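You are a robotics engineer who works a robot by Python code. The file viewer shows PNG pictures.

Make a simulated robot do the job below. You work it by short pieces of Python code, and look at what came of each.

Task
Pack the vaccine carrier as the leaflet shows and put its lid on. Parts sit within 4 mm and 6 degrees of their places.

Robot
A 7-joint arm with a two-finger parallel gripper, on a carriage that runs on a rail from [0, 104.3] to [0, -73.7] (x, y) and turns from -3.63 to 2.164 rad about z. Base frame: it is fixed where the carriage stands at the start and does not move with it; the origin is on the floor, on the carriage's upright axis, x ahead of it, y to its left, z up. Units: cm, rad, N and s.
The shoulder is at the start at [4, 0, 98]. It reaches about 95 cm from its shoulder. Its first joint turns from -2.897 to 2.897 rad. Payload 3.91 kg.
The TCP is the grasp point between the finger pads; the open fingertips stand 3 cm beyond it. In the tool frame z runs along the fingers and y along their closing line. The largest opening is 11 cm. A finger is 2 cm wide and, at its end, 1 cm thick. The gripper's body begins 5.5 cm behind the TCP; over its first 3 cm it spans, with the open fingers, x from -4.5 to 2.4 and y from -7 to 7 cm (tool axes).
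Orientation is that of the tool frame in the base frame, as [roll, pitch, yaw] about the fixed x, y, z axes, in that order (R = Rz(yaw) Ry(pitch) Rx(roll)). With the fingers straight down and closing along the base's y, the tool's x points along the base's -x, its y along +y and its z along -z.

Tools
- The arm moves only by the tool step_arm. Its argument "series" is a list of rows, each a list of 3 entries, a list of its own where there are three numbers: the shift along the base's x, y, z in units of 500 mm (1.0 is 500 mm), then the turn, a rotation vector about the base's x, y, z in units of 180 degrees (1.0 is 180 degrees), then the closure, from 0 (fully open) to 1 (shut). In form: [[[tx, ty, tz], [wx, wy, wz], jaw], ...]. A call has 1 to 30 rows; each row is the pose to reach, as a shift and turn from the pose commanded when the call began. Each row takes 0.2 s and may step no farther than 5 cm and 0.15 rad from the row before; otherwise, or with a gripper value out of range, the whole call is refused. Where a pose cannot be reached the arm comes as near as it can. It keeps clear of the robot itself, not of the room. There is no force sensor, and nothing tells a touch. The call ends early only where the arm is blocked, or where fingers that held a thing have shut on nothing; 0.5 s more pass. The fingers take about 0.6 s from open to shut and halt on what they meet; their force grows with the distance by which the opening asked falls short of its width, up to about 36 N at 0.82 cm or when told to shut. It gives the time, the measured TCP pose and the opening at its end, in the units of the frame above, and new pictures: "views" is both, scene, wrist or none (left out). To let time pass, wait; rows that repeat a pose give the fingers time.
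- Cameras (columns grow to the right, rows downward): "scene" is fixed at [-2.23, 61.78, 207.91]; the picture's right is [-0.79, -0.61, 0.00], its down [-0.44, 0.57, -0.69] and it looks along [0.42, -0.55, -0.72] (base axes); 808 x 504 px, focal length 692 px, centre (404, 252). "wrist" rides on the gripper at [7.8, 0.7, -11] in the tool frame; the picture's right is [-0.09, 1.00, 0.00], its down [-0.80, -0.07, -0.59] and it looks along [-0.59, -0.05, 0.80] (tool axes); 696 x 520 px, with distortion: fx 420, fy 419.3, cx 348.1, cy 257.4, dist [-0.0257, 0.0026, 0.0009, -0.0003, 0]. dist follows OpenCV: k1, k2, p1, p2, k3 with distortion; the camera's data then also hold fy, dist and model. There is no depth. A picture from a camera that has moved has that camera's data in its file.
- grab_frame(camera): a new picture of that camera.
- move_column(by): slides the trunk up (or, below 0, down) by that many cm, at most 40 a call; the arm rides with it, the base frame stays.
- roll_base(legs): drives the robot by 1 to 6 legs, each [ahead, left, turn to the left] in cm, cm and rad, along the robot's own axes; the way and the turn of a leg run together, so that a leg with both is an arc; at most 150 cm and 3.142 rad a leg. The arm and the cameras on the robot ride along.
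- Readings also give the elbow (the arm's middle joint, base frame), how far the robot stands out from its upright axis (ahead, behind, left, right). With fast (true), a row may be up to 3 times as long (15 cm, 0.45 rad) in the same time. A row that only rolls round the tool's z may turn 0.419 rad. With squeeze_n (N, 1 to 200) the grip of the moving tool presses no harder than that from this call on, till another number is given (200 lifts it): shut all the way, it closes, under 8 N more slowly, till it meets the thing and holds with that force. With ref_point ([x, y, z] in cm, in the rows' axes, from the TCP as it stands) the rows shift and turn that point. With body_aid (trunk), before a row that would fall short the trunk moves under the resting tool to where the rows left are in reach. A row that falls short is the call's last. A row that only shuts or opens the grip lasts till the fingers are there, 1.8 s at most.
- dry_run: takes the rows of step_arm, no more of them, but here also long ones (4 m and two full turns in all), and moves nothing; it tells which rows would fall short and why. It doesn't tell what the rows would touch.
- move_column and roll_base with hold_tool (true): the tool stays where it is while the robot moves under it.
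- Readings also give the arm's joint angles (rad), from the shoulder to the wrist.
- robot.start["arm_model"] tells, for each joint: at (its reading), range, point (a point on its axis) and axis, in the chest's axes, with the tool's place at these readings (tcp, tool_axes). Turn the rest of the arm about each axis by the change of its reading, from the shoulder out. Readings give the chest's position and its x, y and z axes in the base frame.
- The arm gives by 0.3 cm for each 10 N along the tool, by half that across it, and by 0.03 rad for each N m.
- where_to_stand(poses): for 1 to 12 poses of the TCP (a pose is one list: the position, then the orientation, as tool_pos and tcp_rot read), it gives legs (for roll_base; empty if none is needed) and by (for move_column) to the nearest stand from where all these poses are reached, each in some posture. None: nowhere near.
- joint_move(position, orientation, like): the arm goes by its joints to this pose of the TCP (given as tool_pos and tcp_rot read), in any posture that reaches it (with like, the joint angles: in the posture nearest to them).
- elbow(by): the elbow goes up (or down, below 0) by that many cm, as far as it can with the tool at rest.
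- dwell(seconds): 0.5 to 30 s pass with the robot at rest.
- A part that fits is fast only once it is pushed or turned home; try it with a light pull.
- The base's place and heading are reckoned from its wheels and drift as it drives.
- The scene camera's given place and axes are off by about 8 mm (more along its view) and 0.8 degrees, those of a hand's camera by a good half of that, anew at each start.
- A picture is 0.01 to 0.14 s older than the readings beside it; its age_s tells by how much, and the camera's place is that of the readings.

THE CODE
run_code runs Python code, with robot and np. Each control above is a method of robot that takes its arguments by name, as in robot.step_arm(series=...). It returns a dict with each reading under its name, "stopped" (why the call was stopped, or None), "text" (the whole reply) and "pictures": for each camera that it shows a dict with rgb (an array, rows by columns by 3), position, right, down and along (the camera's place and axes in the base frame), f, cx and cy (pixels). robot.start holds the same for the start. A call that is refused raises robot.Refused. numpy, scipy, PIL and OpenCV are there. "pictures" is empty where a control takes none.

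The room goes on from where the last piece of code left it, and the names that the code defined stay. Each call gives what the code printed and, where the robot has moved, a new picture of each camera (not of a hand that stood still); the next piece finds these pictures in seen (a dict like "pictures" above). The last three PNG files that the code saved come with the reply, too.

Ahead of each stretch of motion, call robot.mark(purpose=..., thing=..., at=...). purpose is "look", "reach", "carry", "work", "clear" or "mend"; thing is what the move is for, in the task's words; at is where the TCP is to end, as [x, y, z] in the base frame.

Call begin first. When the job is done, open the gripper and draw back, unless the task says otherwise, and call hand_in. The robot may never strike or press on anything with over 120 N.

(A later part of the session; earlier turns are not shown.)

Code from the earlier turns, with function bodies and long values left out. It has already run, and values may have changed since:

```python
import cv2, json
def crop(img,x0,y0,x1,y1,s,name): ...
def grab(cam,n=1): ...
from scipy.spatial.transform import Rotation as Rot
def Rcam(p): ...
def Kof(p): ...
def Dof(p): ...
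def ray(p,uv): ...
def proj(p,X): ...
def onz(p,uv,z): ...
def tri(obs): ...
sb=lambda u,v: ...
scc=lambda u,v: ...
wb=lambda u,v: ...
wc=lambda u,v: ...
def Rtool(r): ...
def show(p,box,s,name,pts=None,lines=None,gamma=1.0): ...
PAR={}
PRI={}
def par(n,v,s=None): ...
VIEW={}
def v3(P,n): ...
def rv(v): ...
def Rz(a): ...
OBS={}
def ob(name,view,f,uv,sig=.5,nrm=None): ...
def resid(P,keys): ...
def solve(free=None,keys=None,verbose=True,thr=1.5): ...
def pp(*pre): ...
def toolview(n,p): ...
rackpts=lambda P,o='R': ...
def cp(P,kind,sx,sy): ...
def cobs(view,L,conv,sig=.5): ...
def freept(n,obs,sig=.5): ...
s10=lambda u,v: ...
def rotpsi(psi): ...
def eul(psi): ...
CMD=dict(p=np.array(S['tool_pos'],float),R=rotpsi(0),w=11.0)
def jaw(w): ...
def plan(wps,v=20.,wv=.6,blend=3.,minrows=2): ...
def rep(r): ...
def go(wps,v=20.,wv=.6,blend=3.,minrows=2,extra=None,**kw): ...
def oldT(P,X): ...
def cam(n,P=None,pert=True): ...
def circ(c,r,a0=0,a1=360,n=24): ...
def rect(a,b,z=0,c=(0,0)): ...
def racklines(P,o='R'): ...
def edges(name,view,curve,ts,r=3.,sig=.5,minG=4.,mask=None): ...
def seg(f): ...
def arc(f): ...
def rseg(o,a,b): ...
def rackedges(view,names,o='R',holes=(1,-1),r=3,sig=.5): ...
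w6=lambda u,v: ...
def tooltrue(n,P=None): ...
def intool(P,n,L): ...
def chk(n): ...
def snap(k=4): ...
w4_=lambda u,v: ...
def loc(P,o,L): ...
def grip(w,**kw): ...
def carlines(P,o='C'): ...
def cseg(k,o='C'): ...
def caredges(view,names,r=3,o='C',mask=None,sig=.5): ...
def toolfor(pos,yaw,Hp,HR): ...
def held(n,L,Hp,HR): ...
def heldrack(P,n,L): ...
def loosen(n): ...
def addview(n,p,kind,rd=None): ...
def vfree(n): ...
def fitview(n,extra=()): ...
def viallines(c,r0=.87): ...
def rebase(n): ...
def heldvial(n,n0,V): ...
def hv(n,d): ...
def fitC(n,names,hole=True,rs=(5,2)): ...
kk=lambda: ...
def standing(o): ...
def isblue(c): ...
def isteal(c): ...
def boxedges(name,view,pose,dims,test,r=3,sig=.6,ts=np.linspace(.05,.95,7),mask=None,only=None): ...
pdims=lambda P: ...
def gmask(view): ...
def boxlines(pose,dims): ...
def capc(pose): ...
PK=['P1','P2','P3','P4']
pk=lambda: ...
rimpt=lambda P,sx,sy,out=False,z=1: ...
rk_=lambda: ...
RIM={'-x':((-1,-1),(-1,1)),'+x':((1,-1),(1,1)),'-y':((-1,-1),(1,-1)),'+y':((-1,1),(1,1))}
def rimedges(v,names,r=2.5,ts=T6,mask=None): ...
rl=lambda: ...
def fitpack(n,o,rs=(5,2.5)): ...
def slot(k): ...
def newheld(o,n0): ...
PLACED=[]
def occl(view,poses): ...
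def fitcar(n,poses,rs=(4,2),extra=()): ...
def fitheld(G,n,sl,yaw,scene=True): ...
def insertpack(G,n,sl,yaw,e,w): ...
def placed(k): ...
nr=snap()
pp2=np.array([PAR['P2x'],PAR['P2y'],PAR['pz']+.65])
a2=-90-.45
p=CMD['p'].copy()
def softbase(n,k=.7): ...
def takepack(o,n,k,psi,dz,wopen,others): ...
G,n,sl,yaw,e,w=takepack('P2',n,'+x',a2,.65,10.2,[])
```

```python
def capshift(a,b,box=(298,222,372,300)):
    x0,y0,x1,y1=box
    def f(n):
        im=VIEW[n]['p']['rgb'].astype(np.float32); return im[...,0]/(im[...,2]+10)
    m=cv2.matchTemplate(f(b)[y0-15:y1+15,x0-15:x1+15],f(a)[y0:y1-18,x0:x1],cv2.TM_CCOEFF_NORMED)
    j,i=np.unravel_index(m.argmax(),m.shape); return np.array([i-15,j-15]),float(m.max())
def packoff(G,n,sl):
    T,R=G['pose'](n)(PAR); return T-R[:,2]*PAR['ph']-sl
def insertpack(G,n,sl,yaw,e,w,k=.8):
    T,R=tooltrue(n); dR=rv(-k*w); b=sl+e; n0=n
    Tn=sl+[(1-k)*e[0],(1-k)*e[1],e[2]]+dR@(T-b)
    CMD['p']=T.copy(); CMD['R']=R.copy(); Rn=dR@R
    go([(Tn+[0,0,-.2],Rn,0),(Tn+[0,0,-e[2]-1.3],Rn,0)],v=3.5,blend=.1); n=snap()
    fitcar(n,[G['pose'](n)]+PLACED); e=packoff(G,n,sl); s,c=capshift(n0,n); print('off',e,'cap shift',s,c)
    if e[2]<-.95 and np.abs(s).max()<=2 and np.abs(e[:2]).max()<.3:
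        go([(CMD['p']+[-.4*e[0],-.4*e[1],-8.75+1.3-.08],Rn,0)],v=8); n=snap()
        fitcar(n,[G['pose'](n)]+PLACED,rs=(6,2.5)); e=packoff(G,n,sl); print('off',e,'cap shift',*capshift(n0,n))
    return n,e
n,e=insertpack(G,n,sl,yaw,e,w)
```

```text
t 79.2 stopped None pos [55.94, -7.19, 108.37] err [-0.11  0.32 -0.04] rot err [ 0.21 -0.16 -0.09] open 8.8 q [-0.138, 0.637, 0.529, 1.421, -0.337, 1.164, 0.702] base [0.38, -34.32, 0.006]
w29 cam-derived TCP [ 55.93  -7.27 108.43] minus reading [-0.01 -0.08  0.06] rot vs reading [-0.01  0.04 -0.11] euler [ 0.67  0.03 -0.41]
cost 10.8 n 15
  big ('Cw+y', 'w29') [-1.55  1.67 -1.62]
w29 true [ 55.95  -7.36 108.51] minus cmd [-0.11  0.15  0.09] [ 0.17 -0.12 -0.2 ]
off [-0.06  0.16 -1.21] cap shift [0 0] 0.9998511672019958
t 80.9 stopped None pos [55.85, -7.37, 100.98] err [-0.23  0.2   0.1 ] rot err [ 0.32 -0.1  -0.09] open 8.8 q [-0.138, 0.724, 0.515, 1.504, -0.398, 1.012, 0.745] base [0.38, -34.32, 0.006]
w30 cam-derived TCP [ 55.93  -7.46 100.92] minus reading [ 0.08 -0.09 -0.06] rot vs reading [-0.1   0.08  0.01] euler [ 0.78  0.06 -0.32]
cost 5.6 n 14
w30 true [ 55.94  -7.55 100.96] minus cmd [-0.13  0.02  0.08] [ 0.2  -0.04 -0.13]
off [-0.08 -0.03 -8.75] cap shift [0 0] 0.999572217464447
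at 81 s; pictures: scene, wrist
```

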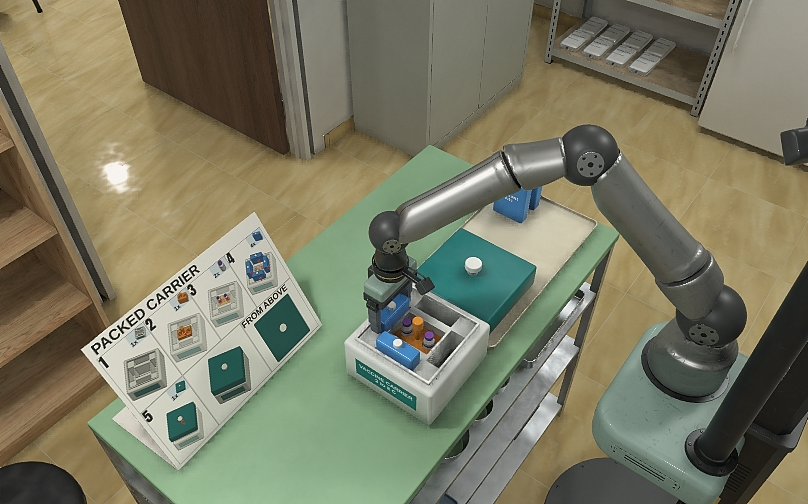

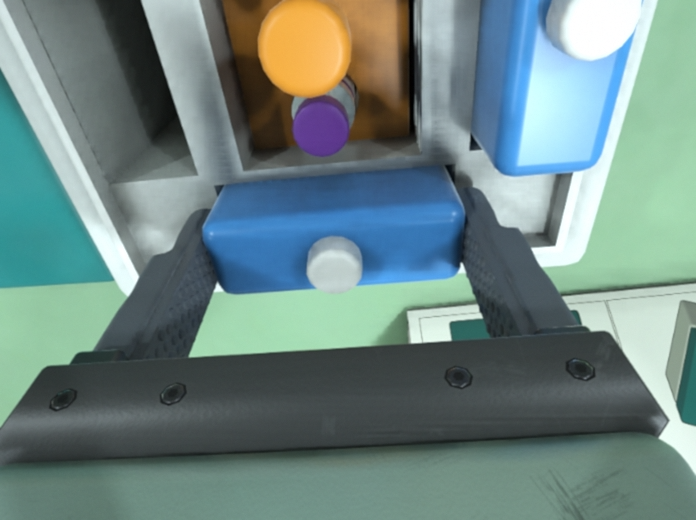

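```python
def nextpack(n,k,wrel,o,psi,dz,wopen,others):
    robot.mark(purpose='clear',thing='coolant pack',at=(CMD['p']+[0,0,6]).tolist())
    softbase(n); grip(wrel); PLACED.append(placed(k))
    q=np.array([PAR[o+'x'],PAR[o+'y'],PAR['pz']+dz])
    robot.mark(purpose='reach',thing='next coolant pack',at=q.tolist())
    p=CMD['p'].copy()
    go([(p+[0,0,7.3],1,wrel),(q+[0,3,7.3],psi,wopen),(q+[0,0,4.6],psi,wopen)],blend=3); n=snap()
    show(cam(n),(100,0,600,350),2,'a.png',capc(standing(o))(PAR),boxlines(standing(o),pdims))
    show(cam('s'+n[1:]),(350,270,490,400),7,'b.png',[capc(p)(PAR)[0] for p in PLACED])
    fitpack(n,[o]+others); return n
n=nextpack(n,'+x',10.4,'P3',a2,.65,11,['P4'])
```

```text
t 81.5 stopped None pos [55.88, -7.4, 100.99] err [-0.1   0.16  0.05] rot err [ 0.24 -0.13 -0.12] open 10.39 q [-0.138, 0.724, 0.515, 1.503, -0.398, 1.012, 0.745] base [0.38, -34.32, 0.006]
t 85.6 stopped None pos [58.59, -59.48, 103.16] err [ 0.01  0.32 -0.02] rot err [0.11 0.03 0.06] open 10.99 q [0.494, 0.681, 0.089, 1.41, -0.061, 1.054, 1.183] base [0.38, -34.32, 0.006]
w31 cam-derived TCP [ 58.52 -59.72 103.05] minus reading [-0.07 -0.24 -0.11] rot vs reading [-0.   -0.11  0.19] euler [-90.2    0.11  -0.08]
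{'P3': {'0+1-1': 7, '0-1+1': 1, '1+1+1': 5, '1-1+1': 7, '2+1+1': 7, '2-1+1': 7}, 'P4': {'0-1+1': 6, '1+1+1': 7, '1-1+1': 7, '2+1+1': 4, '2-1+1': 3}}
cost 21.9 n 61
w31 true [ 58.54 -59.58 103.13] minus cmd [-0.04  0.22 -0.05] [ 0.06 -0.04  0.27]
at 86 s; pictures: scene, wrist, a.png, b.png
```

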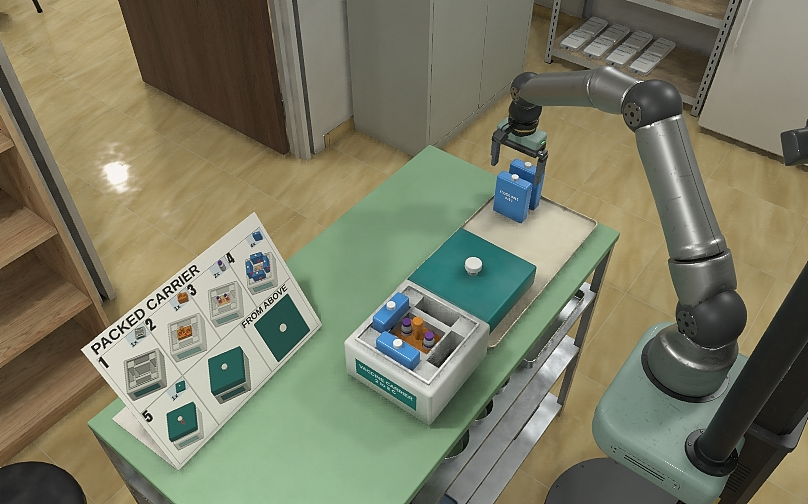

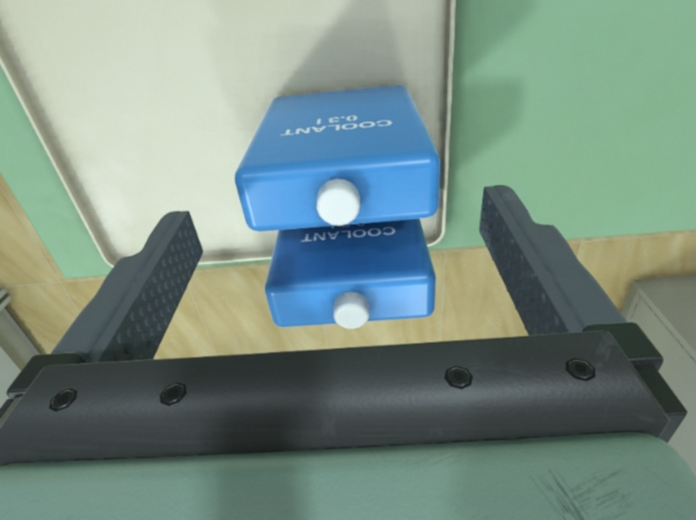

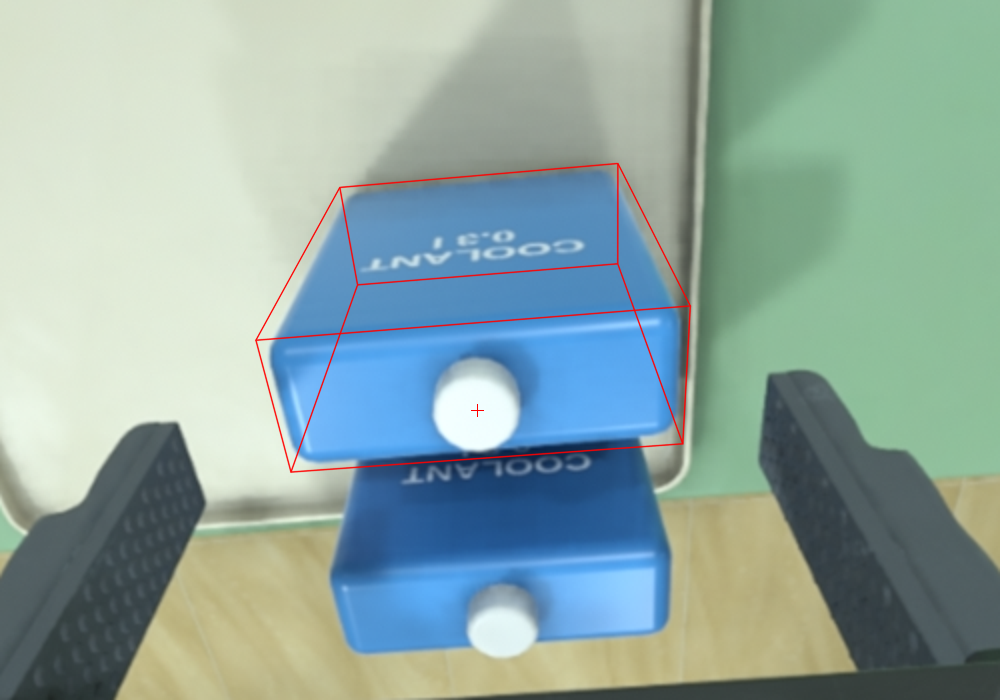

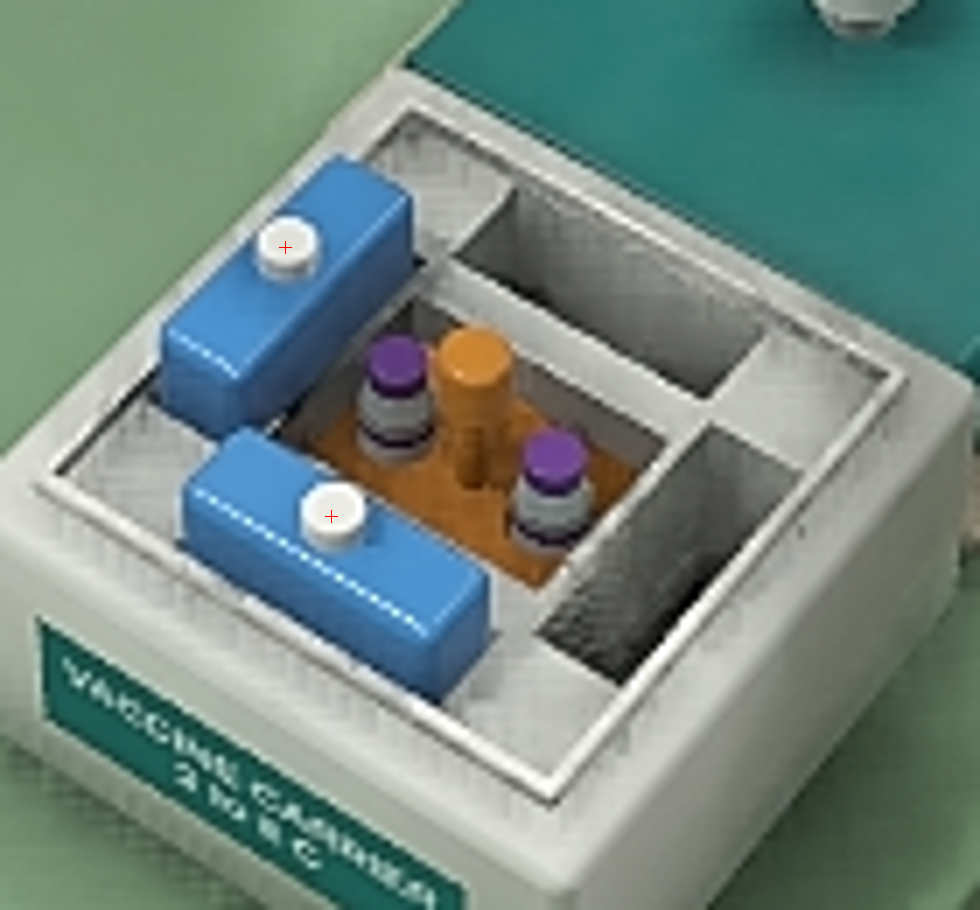

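```python
solve(['P4x','P4y','P4a','P3a']+vfree(n),[k for k in OBS if k[0][:2] in('P3','P4')],verbose=False); pp('P3','P4')
G,n,sl,yaw,e,w=takepack('P3',n,'-x',a2,.65,10.2,[])
```

```text
P3x 58.578±0.011; P3y -59.799±0.012; P3a -0.008±0.002; P4x 58.572±0.008; P4y -66.022±0.017; P4a -0.008±0.003
t 86.8 stopped None pos [58.55, -59.84, 98.45] err [-0.03 -0.04 -0.13] rot err [0.11 0.03 0.06] open 10.3 q [0.49, 0.745, 0.077, 1.435, -0.061, 0.965, 1.18] base [0.38, -34.32, 0.006]
w32 cam-derived TCP [ 58.53 -59.95  98.35] minus reading [-0.02 -0.11 -0.1 ] rot vs reading [ 0.06 -0.12  0.09] euler [-90.3    0.17  -0.08]
{'P3': {'0+1-1': 7, '0-1+1': 1, '1+1+1': 4, '1-1+1': 2, '2+1+1': 7, '2-1+1': 6}}
cost 12.4 n 27
w32 true [ 58.68 -59.95  98.4 ] minus cmd [ 0.1  -0.15 -0.18] [ 0.09 -0.09  0.12]
[-0.1   0.15  0.18]
t 87.7 stopped None pos [58.53, -59.8, 98.49] err [-0.05 -0.   -0.09] rot err [ 0.17 -0.09 -0.28] open 8.78 q [0.489, 0.744, 0.075, 1.438, -0.059, 0.962, 1.187] base [0.38, -34.32, 0.006]
t 92.3 stopped None pos [42.3, -7.82, 111.07] err [-0.26 -0.03 -0.16] rot err [ 0.03 -0.23 -0.11] open 8.76 q [-0.07, 0.319, 0.642, 1.838, -0.22, 1.054, 0.784] base [0.38, -34.32, 0.006]
w33 cam-derived TCP [ 42.59  -7.99 111.05] minus reading [ 0.29 -0.17 -0.02] rot vs reading [ 0.01 -0.   -0.05] euler [ 0.9   0.04 -0.23]
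cost 1.4 n 6
w33 true [ 42.53  -8.08 111.09] minus cmd [-0.03 -0.29 -0.14] [-0.   -0.23 -0.2 ]
cost 10.8 n 29
{'0+1-1': 7, '0-1+1': 3, '2+1+1': 4, '2-1+1': 6} slip [-0.07 -0.09  0.13] [-1.06  0.55 -1.4 ]
bottom off [-0.16 -0.28  1.42] rot off [0.96 0.25 1.06]
at 92 s; pictures: scene, wrist, a.png, b.png
```

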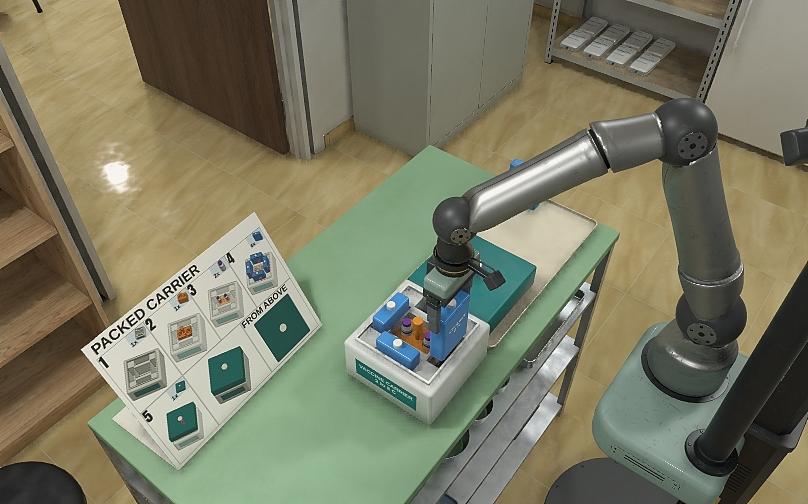

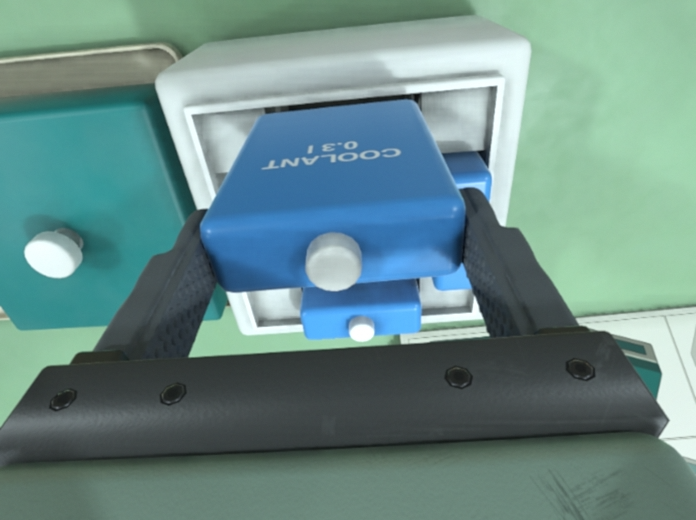

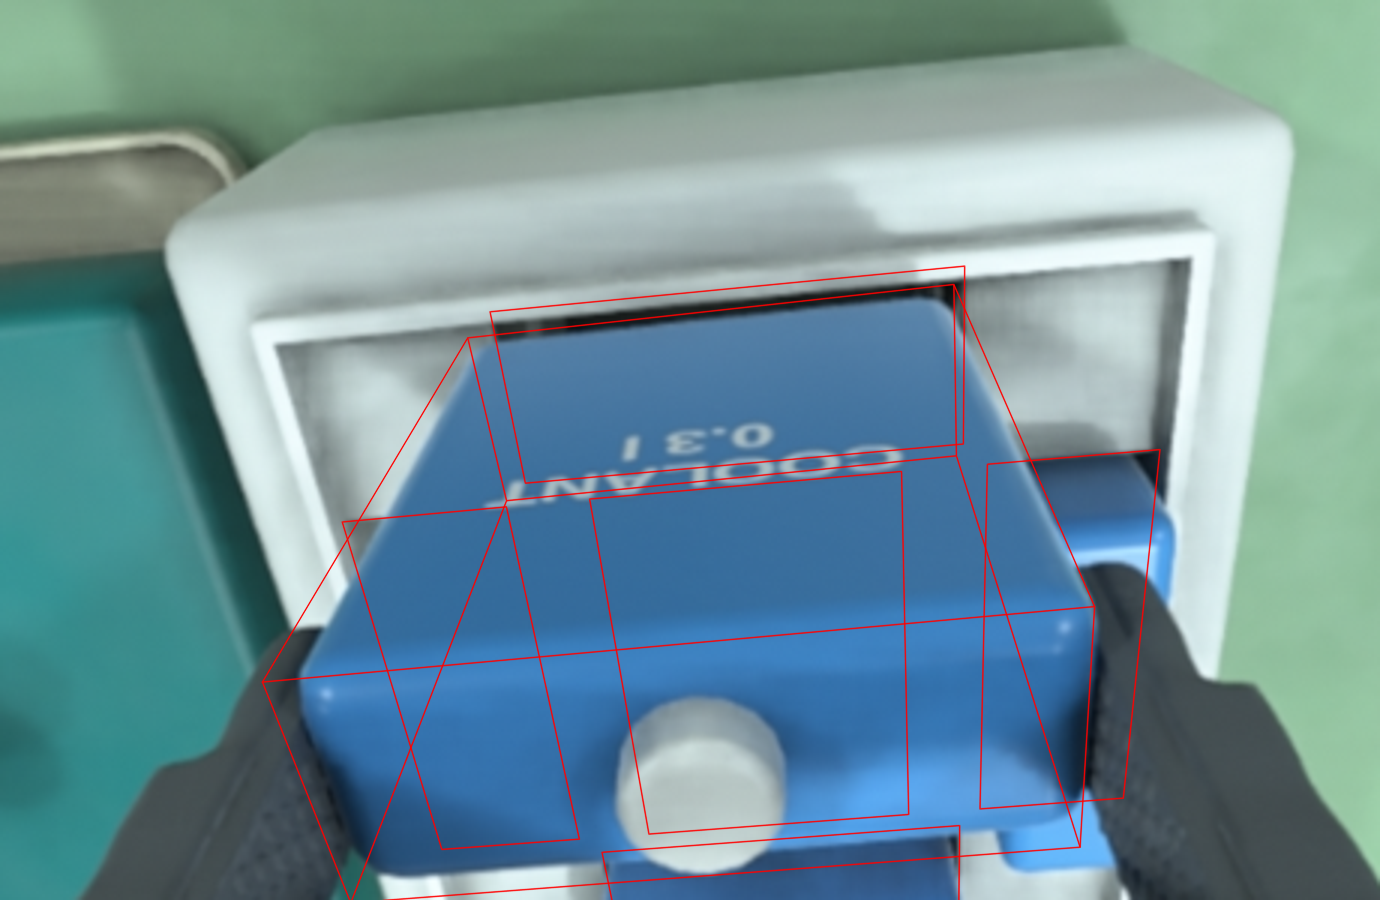

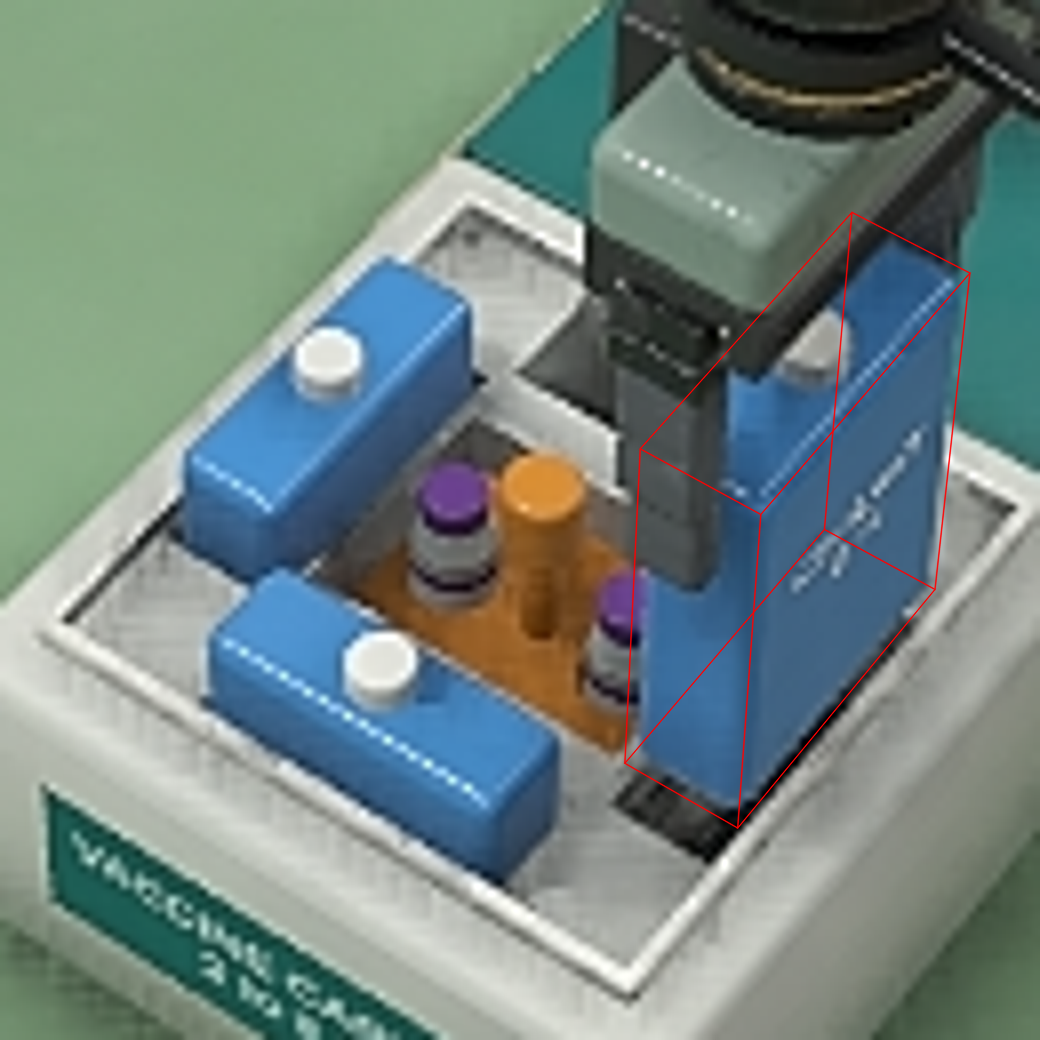

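```python
def notblue(n):
    im=VIEW[n]['p']['rgb'].astype(float); b=((im[...,2]>im[...,0]*1.45+8)&(im[...,2]>im[...,1]*1.15)).astype(np.uint8)
    b=cv2.dilate(cv2.morphologyEx(b,cv2.MORPH_CLOSE,np.ones((9,9),np.uint8)),np.ones((11,11),np.uint8)); gm=gmask(n)
    return lambda q: gm(q) and not b[int(q[1]),int(q[0])]
def fitcar2(n,rs=(4,2)):
    m=notblue(n)
    for rr in rs:
        c=rimedges(n,list(RIM),r=rr,ts=np.r_[np.linspace(.03,.21,5),np.linspace(.79,.97,5)],mask=m)
        solve(vfree(n),[k for k in OBS if k[1]==n],verbose=False)
    print(c); fitview(n)
fitcar2(n)
def centre(G):
    g=G['g']; P=dict(PAR); P.update({k:0. for k in G['free']}); a,b=G['rel'](P)
    w=Rot.from_matrix(np.round(b)@b.T).as_rotvec()
    PRI[g+'ty']=(-a[1],.02); PRI[g+'wx']=(w[0],.004); PRI[g+'wz']=(w[2],.006); PRI[g+'tz']=(0,.05)
    for k in G['free']: PAR[k]=PRI[k][0]
centre(G)
def fitheld(G,n,sl,yaw):
    g=G['g']
    for rr in(4,2.5):
        cnt=boxedges(g,n,G['pose'](n),pdims,isblue,r=rr,mask=gmask(n),ts=np.linspace(.03,.97,11))
        solve(G['free'],[k for k in OBS if k[0].startswith(g)],verbose=rr<3,thr=2)
    for k in [k for k in OBS if k[0].startswith(g)]: del OBS[k]
    a,b=G['rel'](PAR); print(cnt,'in tool',a,np.degrees(Rot.from_matrix(b@np.round(b).T).as_rotvec()))
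    T,R=G['pose'](n)(PAR); b=T-R[:,2]*PAR['ph']; w=Rot.from_matrix(R@Rz(yaw).T).as_rotvec()
    print('bottom off',b-sl,'rot off',np.degrees(w)); return b-sl,w
e,w=fitheld(G,n,sl,yaw)
show(cam(n),(160,50,530,300),4,'a.png',None,carlines(PAR)[3:4]+rl()[:1]+boxlines(G['pose'](n),pdims))
d=np.abs(VIEW[n]['p']['rgb'].astype(int)+VIEW['w28']['p']['rgb'])//2; crop(d.astype(np.uint8),180,80,490,310,4,'b.png')
```

```text
[10, 8, 9, 4]
cost 2.3 n 31
w33 true [ 42.53  -8.08 111.12] minus cmd [-0.04 -0.3  -0.11] [-0.03 -0.2  -0.18]
cost 19.8 n 32
  big ('gP3_2+1+1', 'w33') [ 0.08  0.18 -1.92 -1.63 -0.93 -1.64  0.65]
{'0+1-1': 11, '0-1+1': 4, '2+1+1': 7, '2-1+1': 10} in tool [ 0.12 -0.01  0.54] [-0.02  0.31 -0.56]
bottom off [-0.18 -0.31  1.5 ] rot off [-0.01  0.11  0.38]
at 92 s; pictures: a.png, b.png
```

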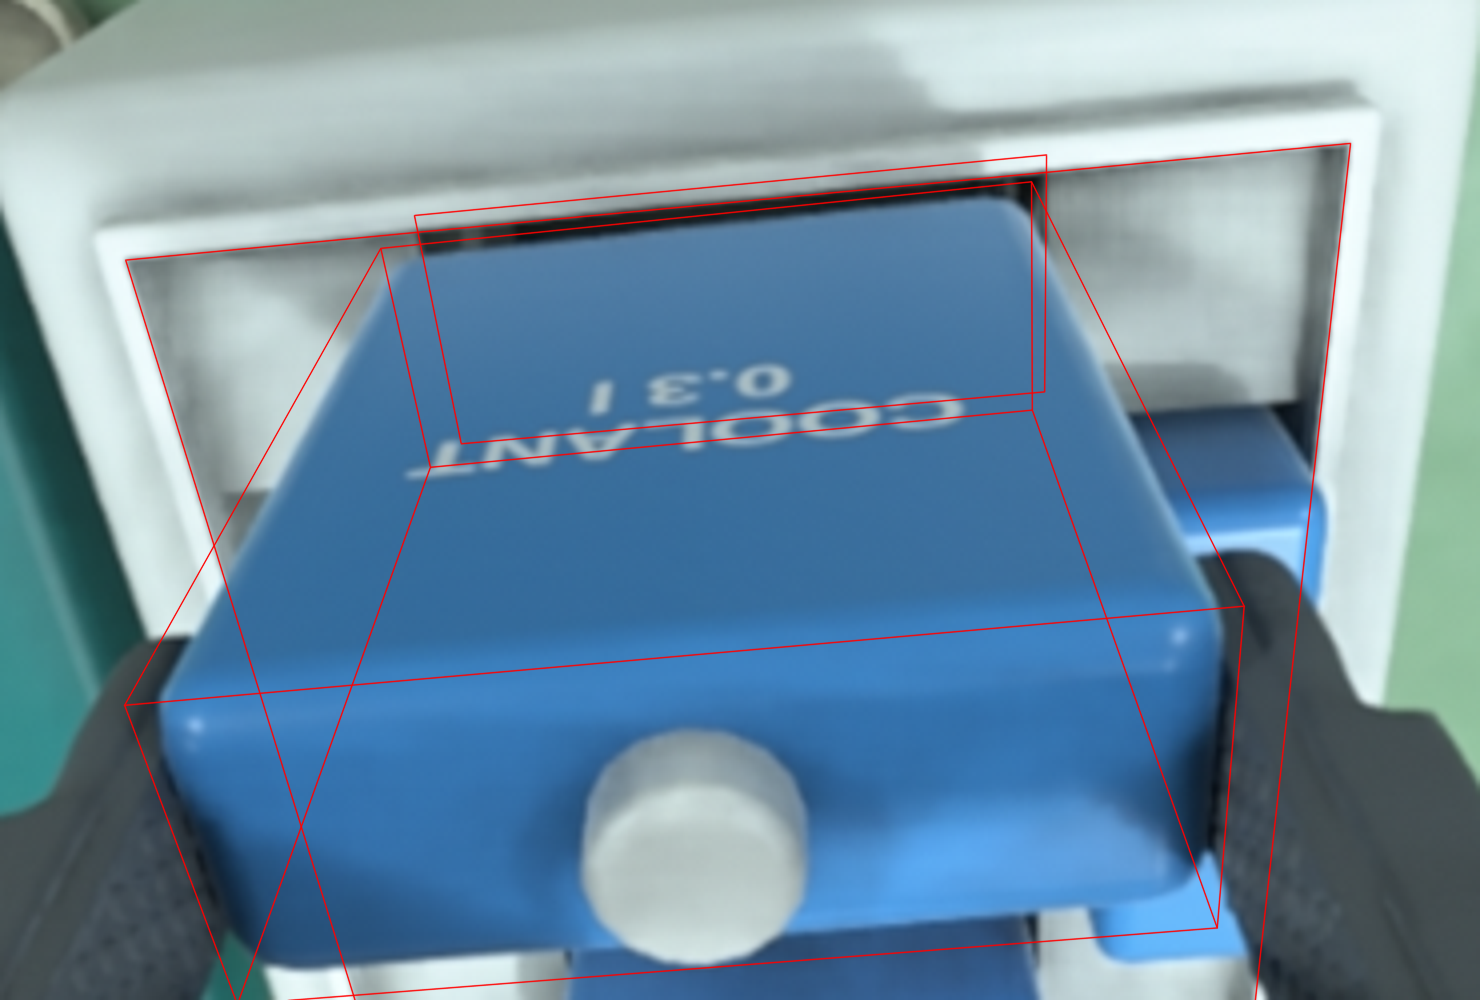

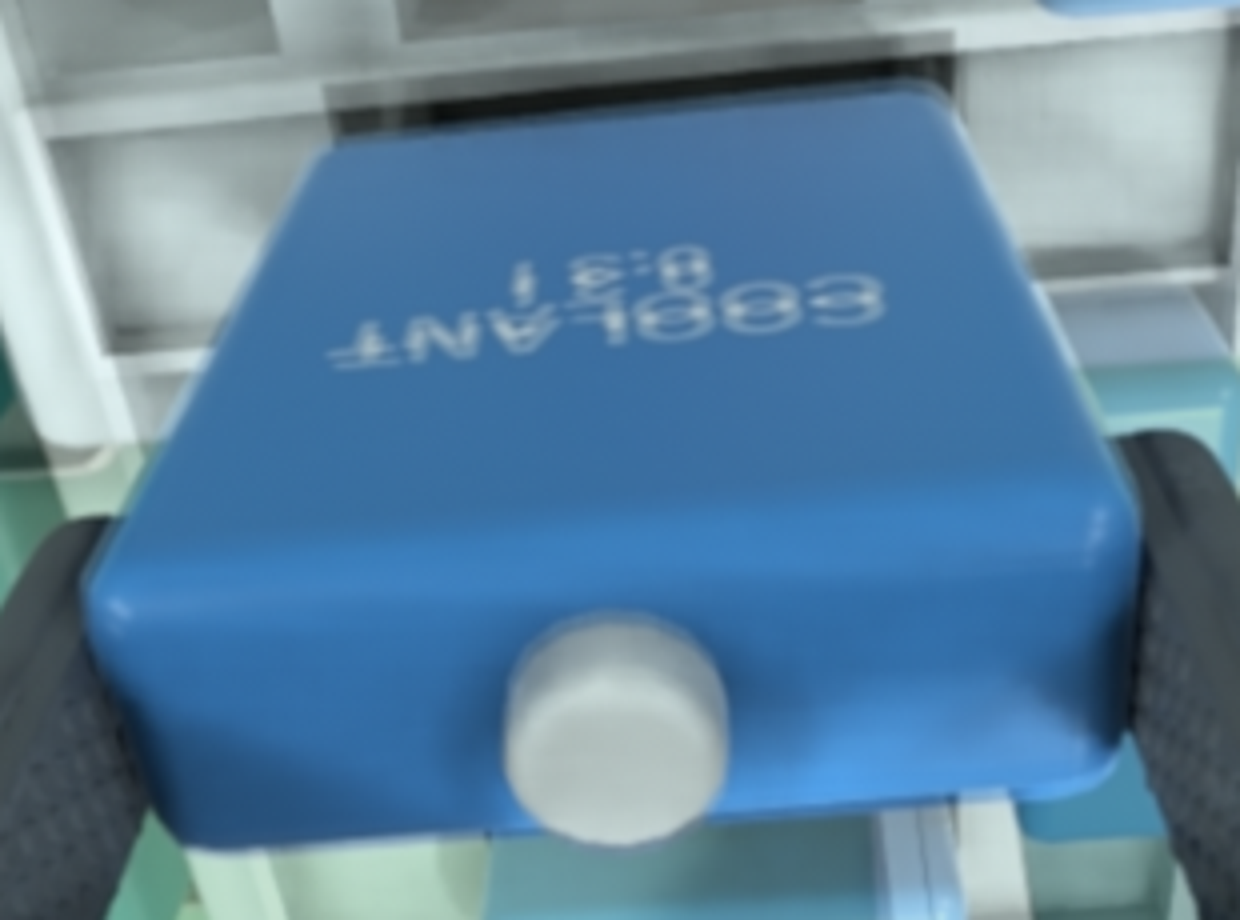

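```python
_fitcar=fitcar
fitcar=lambda n,poses,rs=(4,2),extra=():fitcar2(n,rs)
n,e=insertpack(G,n,sl,yaw,e,w,k=.75)
fitcar=_fitcar
```

```text
t 94.0 stopped None pos [42.68, -7.41, 108.54] err [0.04 0.44 0.22] rot err [0.05 0.06 0.35] open 8.76 q [-0.094, 0.361, 0.625, 1.861, -0.251, 0.995, 0.813] base [0.38, -34.32, 0.006]
w34 cam-derived TCP [ 42.71  -7.44 108.48] minus reading [ 0.03 -0.03 -0.06] rot vs reading [-0.03  0.11 -0.1 ] euler [ 0.85 -0.   -0.12]
[10, 0, 9, 5]
cost 4.6 n 24
w34 true [ 42.73  -7.65 108.49] minus cmd [0.09 0.2  0.17] [-0.09  0.12  0.26]
off [ 0.02  0.1  -1.13] cap shift [0 0] 0.9992288947105408
t 95.8 stopped None pos [42.58, -7.46, 100.93] err [-0.06  0.43  0.14] rot err [0.05 0.06 0.24] open 8.76 q [-0.154, 0.473, 0.559, 1.943, -0.34, 0.817, 0.887] base [0.38, -34.32, 0.006]
w35 cam-derived TCP [ 42.61  -7.6  100.85] minus reading [ 0.03 -0.14 -0.08] rot vs reading [ 0.07  0.11 -0.03] euler [ 0.81  0.09 -0.12]
[10, 0, 4, 5]
cost 2.3 n 19
w35 true [ 42.69  -7.72 100.87] minus cmd [0.06 0.17 0.08] [0.05 0.14 0.25]
off [-0.02  0.06 -8.75] cap shift [0 0] 0.999351978302002
at 96 s; pictures: scene, wrist
```

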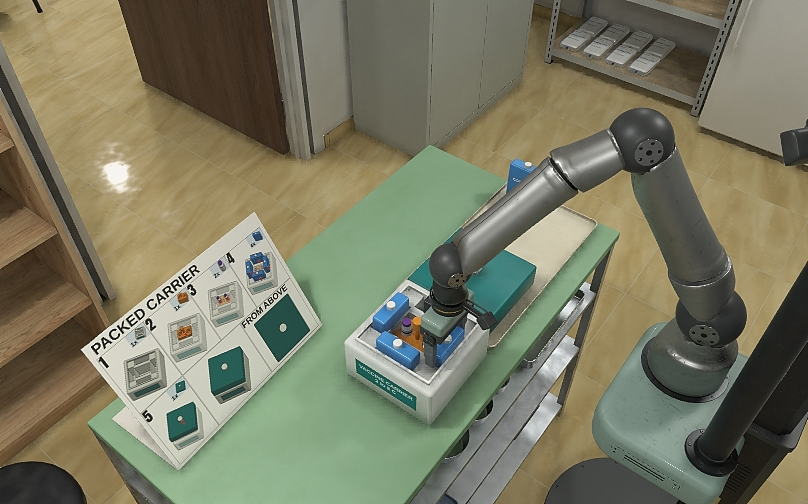

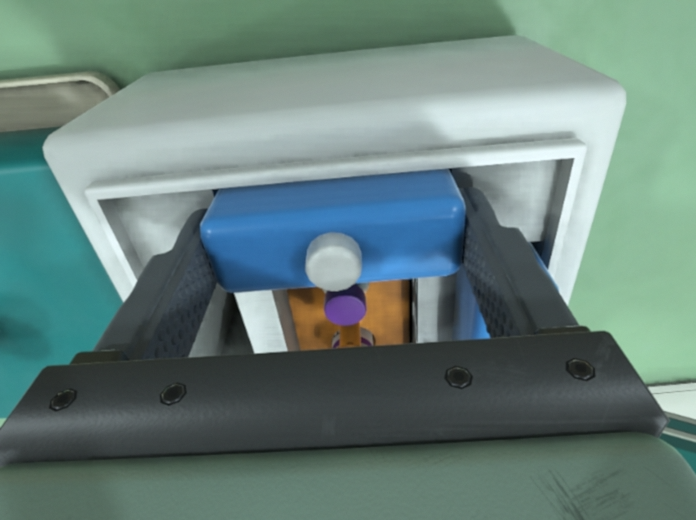

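```python
n=nextpack(n,'-x',10.4,'P4',-.45,1.15,5.6,[])
```

```text
t 96.3 stopped None pos [42.58, -7.46, 100.94] err [-0.1   0.31  0.09] rot err [ 0.01 -0.04  0.06] open 10.39 q [-0.154, 0.473, 0.557, 1.941, -0.34, 0.817, 0.887] base [0.38, -34.32, 0.006]
t 100.6 stopped None pos [58.48, -65.91, 103.87] err [-0.09  0.11  0.19] rot err [ 0.26 -0.06 -0.27] open 5.75 q [0.74, 0.778, 0.368, 1.26, -0.278, 1.154, -0.342] base [0.38, -34.32, 0.006]
w36 cam-derived TCP [ 58.6  -65.95 103.69] minus reading [ 0.12 -0.04 -0.18] rot vs reading [-0.15  0.07 -0.08] euler [-0.8   0.12  0.01]
{'P4': {'0+1+1': 7, '0-1+1': 7, '1+1+1': 7, '2-1+1': 1, '2-1-1': 5}}
cost 13.8 n 27
  big ('P4_2-1+1', 'w36') [-1.46]
w36 true [ 58.46 -66.05 103.75] minus cmd [-0.11 -0.02  0.06] [ 0.11  0.05 -0.45]
at 101 s; pictures: scene, wrist, a.png, b.png
```

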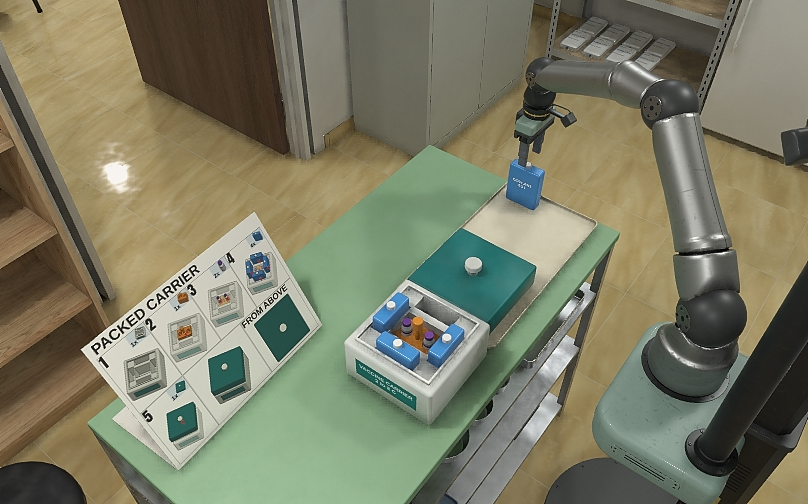

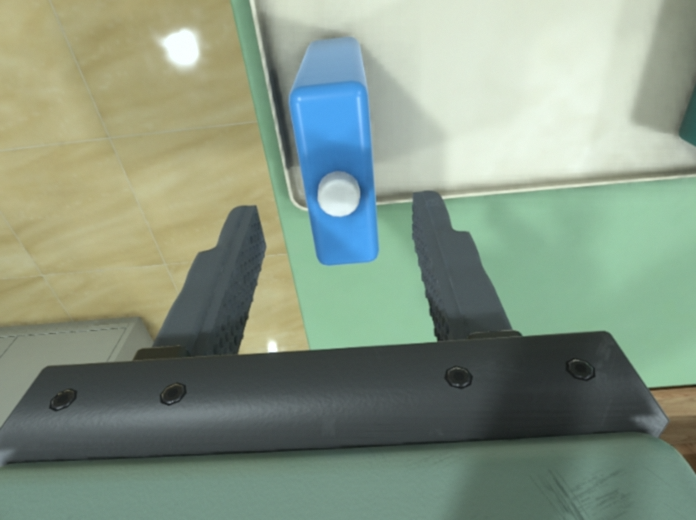

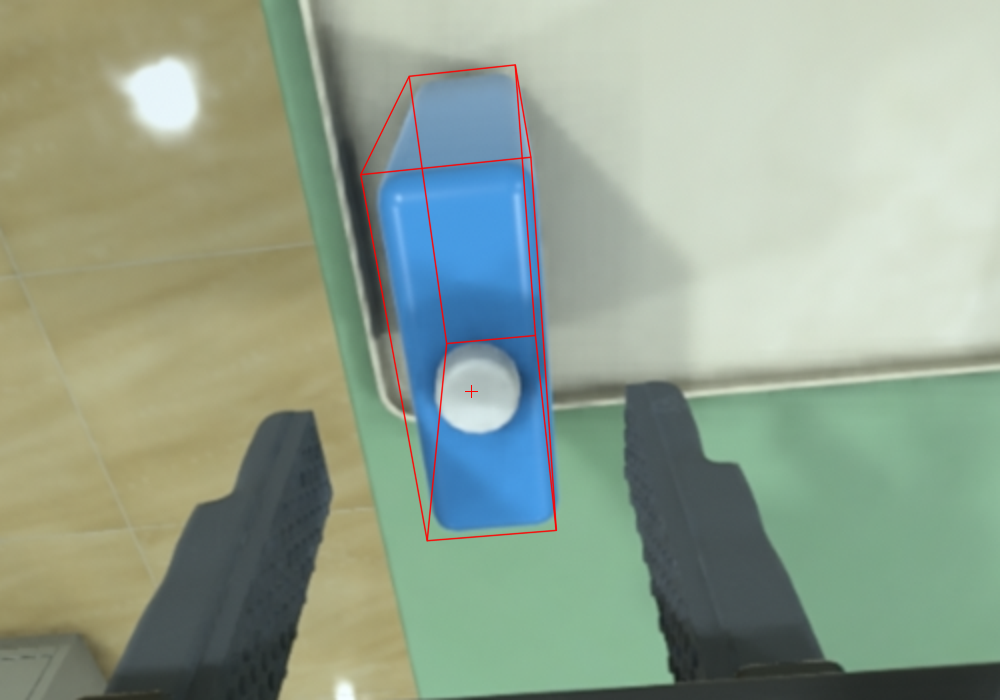

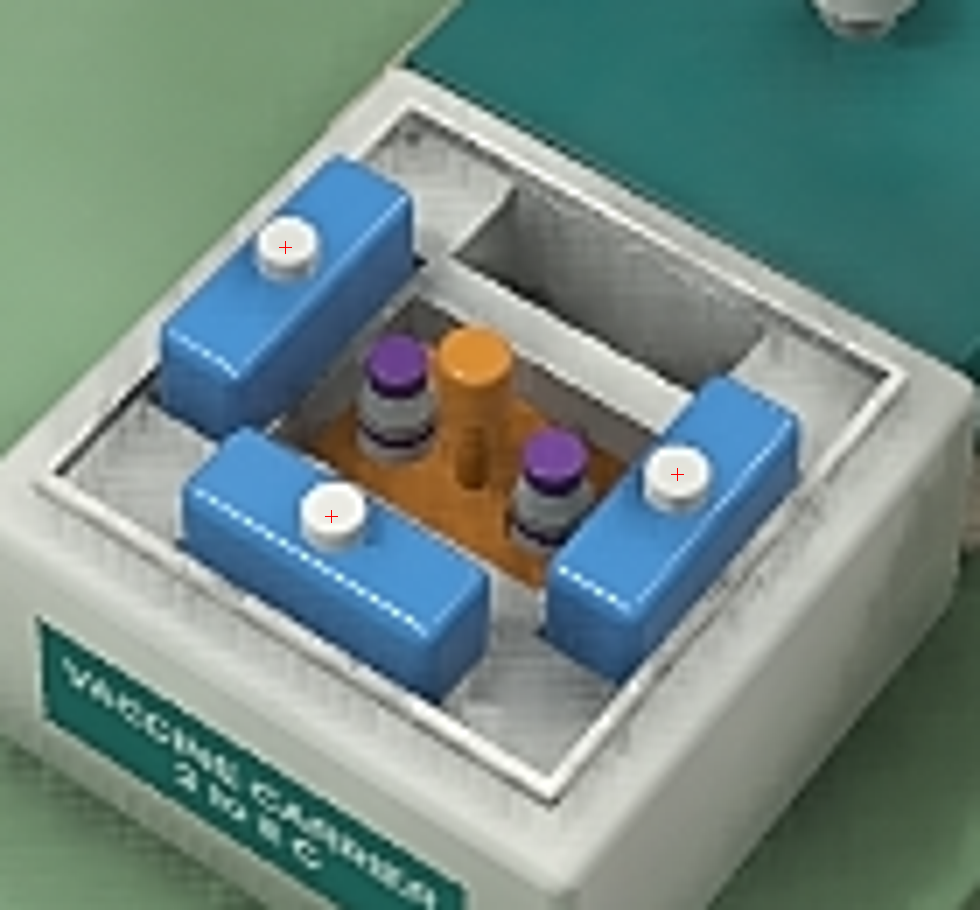

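```python
_newheld=newheld
def newheld(o,n0):
    G=_newheld(o,n0); centre(G); return G
G,n,sl,yaw,e,w=takepack('P4',n,'-y',-.45,1.2,4.6,[])
```

```text
t 102.0 stopped None pos [58.74, -66.08, 99.1] err [ 0.17 -0.06 -0.03] rot err [0.26 0.06 0.24] open 4.63 q [0.731, 0.836, 0.349, 1.29, -0.291, 1.068, -0.342] base [0.38, -34.32, 0.006]
w37 cam-derived TCP [ 58.67 -66.06  99.17] minus reading [-0.07  0.02  0.07] rot vs reading [-0.08  0.02 -0.07] euler [-0.27  0.18  0.07]
{'P4': {'0+1+1': 7, '0-1+1': 7, '1+1+1': 7, '2-1+1': 2, '2-1-1': 5}}
cost 16.1 n 28
  big ('P4_2-1+1', 'w37') [ 0.25 -1.88]
w37 true [ 58.59 -66.17  99.13] minus cmd [ 0.02 -0.15 -0.  ] [0.2  0.1  0.04]
[-0.02  0.15  0.  ]
t 102.7 stopped None pos [58.75, -66.05, 99.12] err [ 0.18 -0.03 -0.01] rot err [0.26 0.06 0.24] open 3.15 q [0.731, 0.836, 0.349, 1.29, -0.291, 1.068, -0.342] base [0.38, -34.32, 0.006]
t 107.2 stopped None pos [49.56, -13.89, 111.6] err [ 0.1   0.56 -0.18] rot err [0.2  0.23 0.  ] open 3.14 q [0.056, 0.391, 0.602, 1.719, -0.239, 1.108, 0.602] base [0.38, -34.32, 0.006]
w38 cam-derived TCP [ 49.57 -14.32 111.68] minus reading [ 0.01 -0.43  0.08] rot vs reading [-0.08 -0.15 -0.04] euler [1.02 0.13 0.08]
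cost 2.9 n 6
w38 true [ 49.51 -14.18 111.63] minus cmd [ 0.05  0.27 -0.15] [ 0.17  0.12 -0.01]
cost 15.6 n 52
{'0+1+1': 3, '0-1+1': 5, '1+1+1': 11, '1-1-1': 11, '2-1+1': 11, '2-1-1': 11} in tool [-0.05 -0.02  1.21] [-0.28  0.51 -0.4 ]
bottom off [-0.03  0.34  1.33] rot off [0.44 0.63 0.39]
at 107 s; pictures: scene, wrist, a.png, b.png
```

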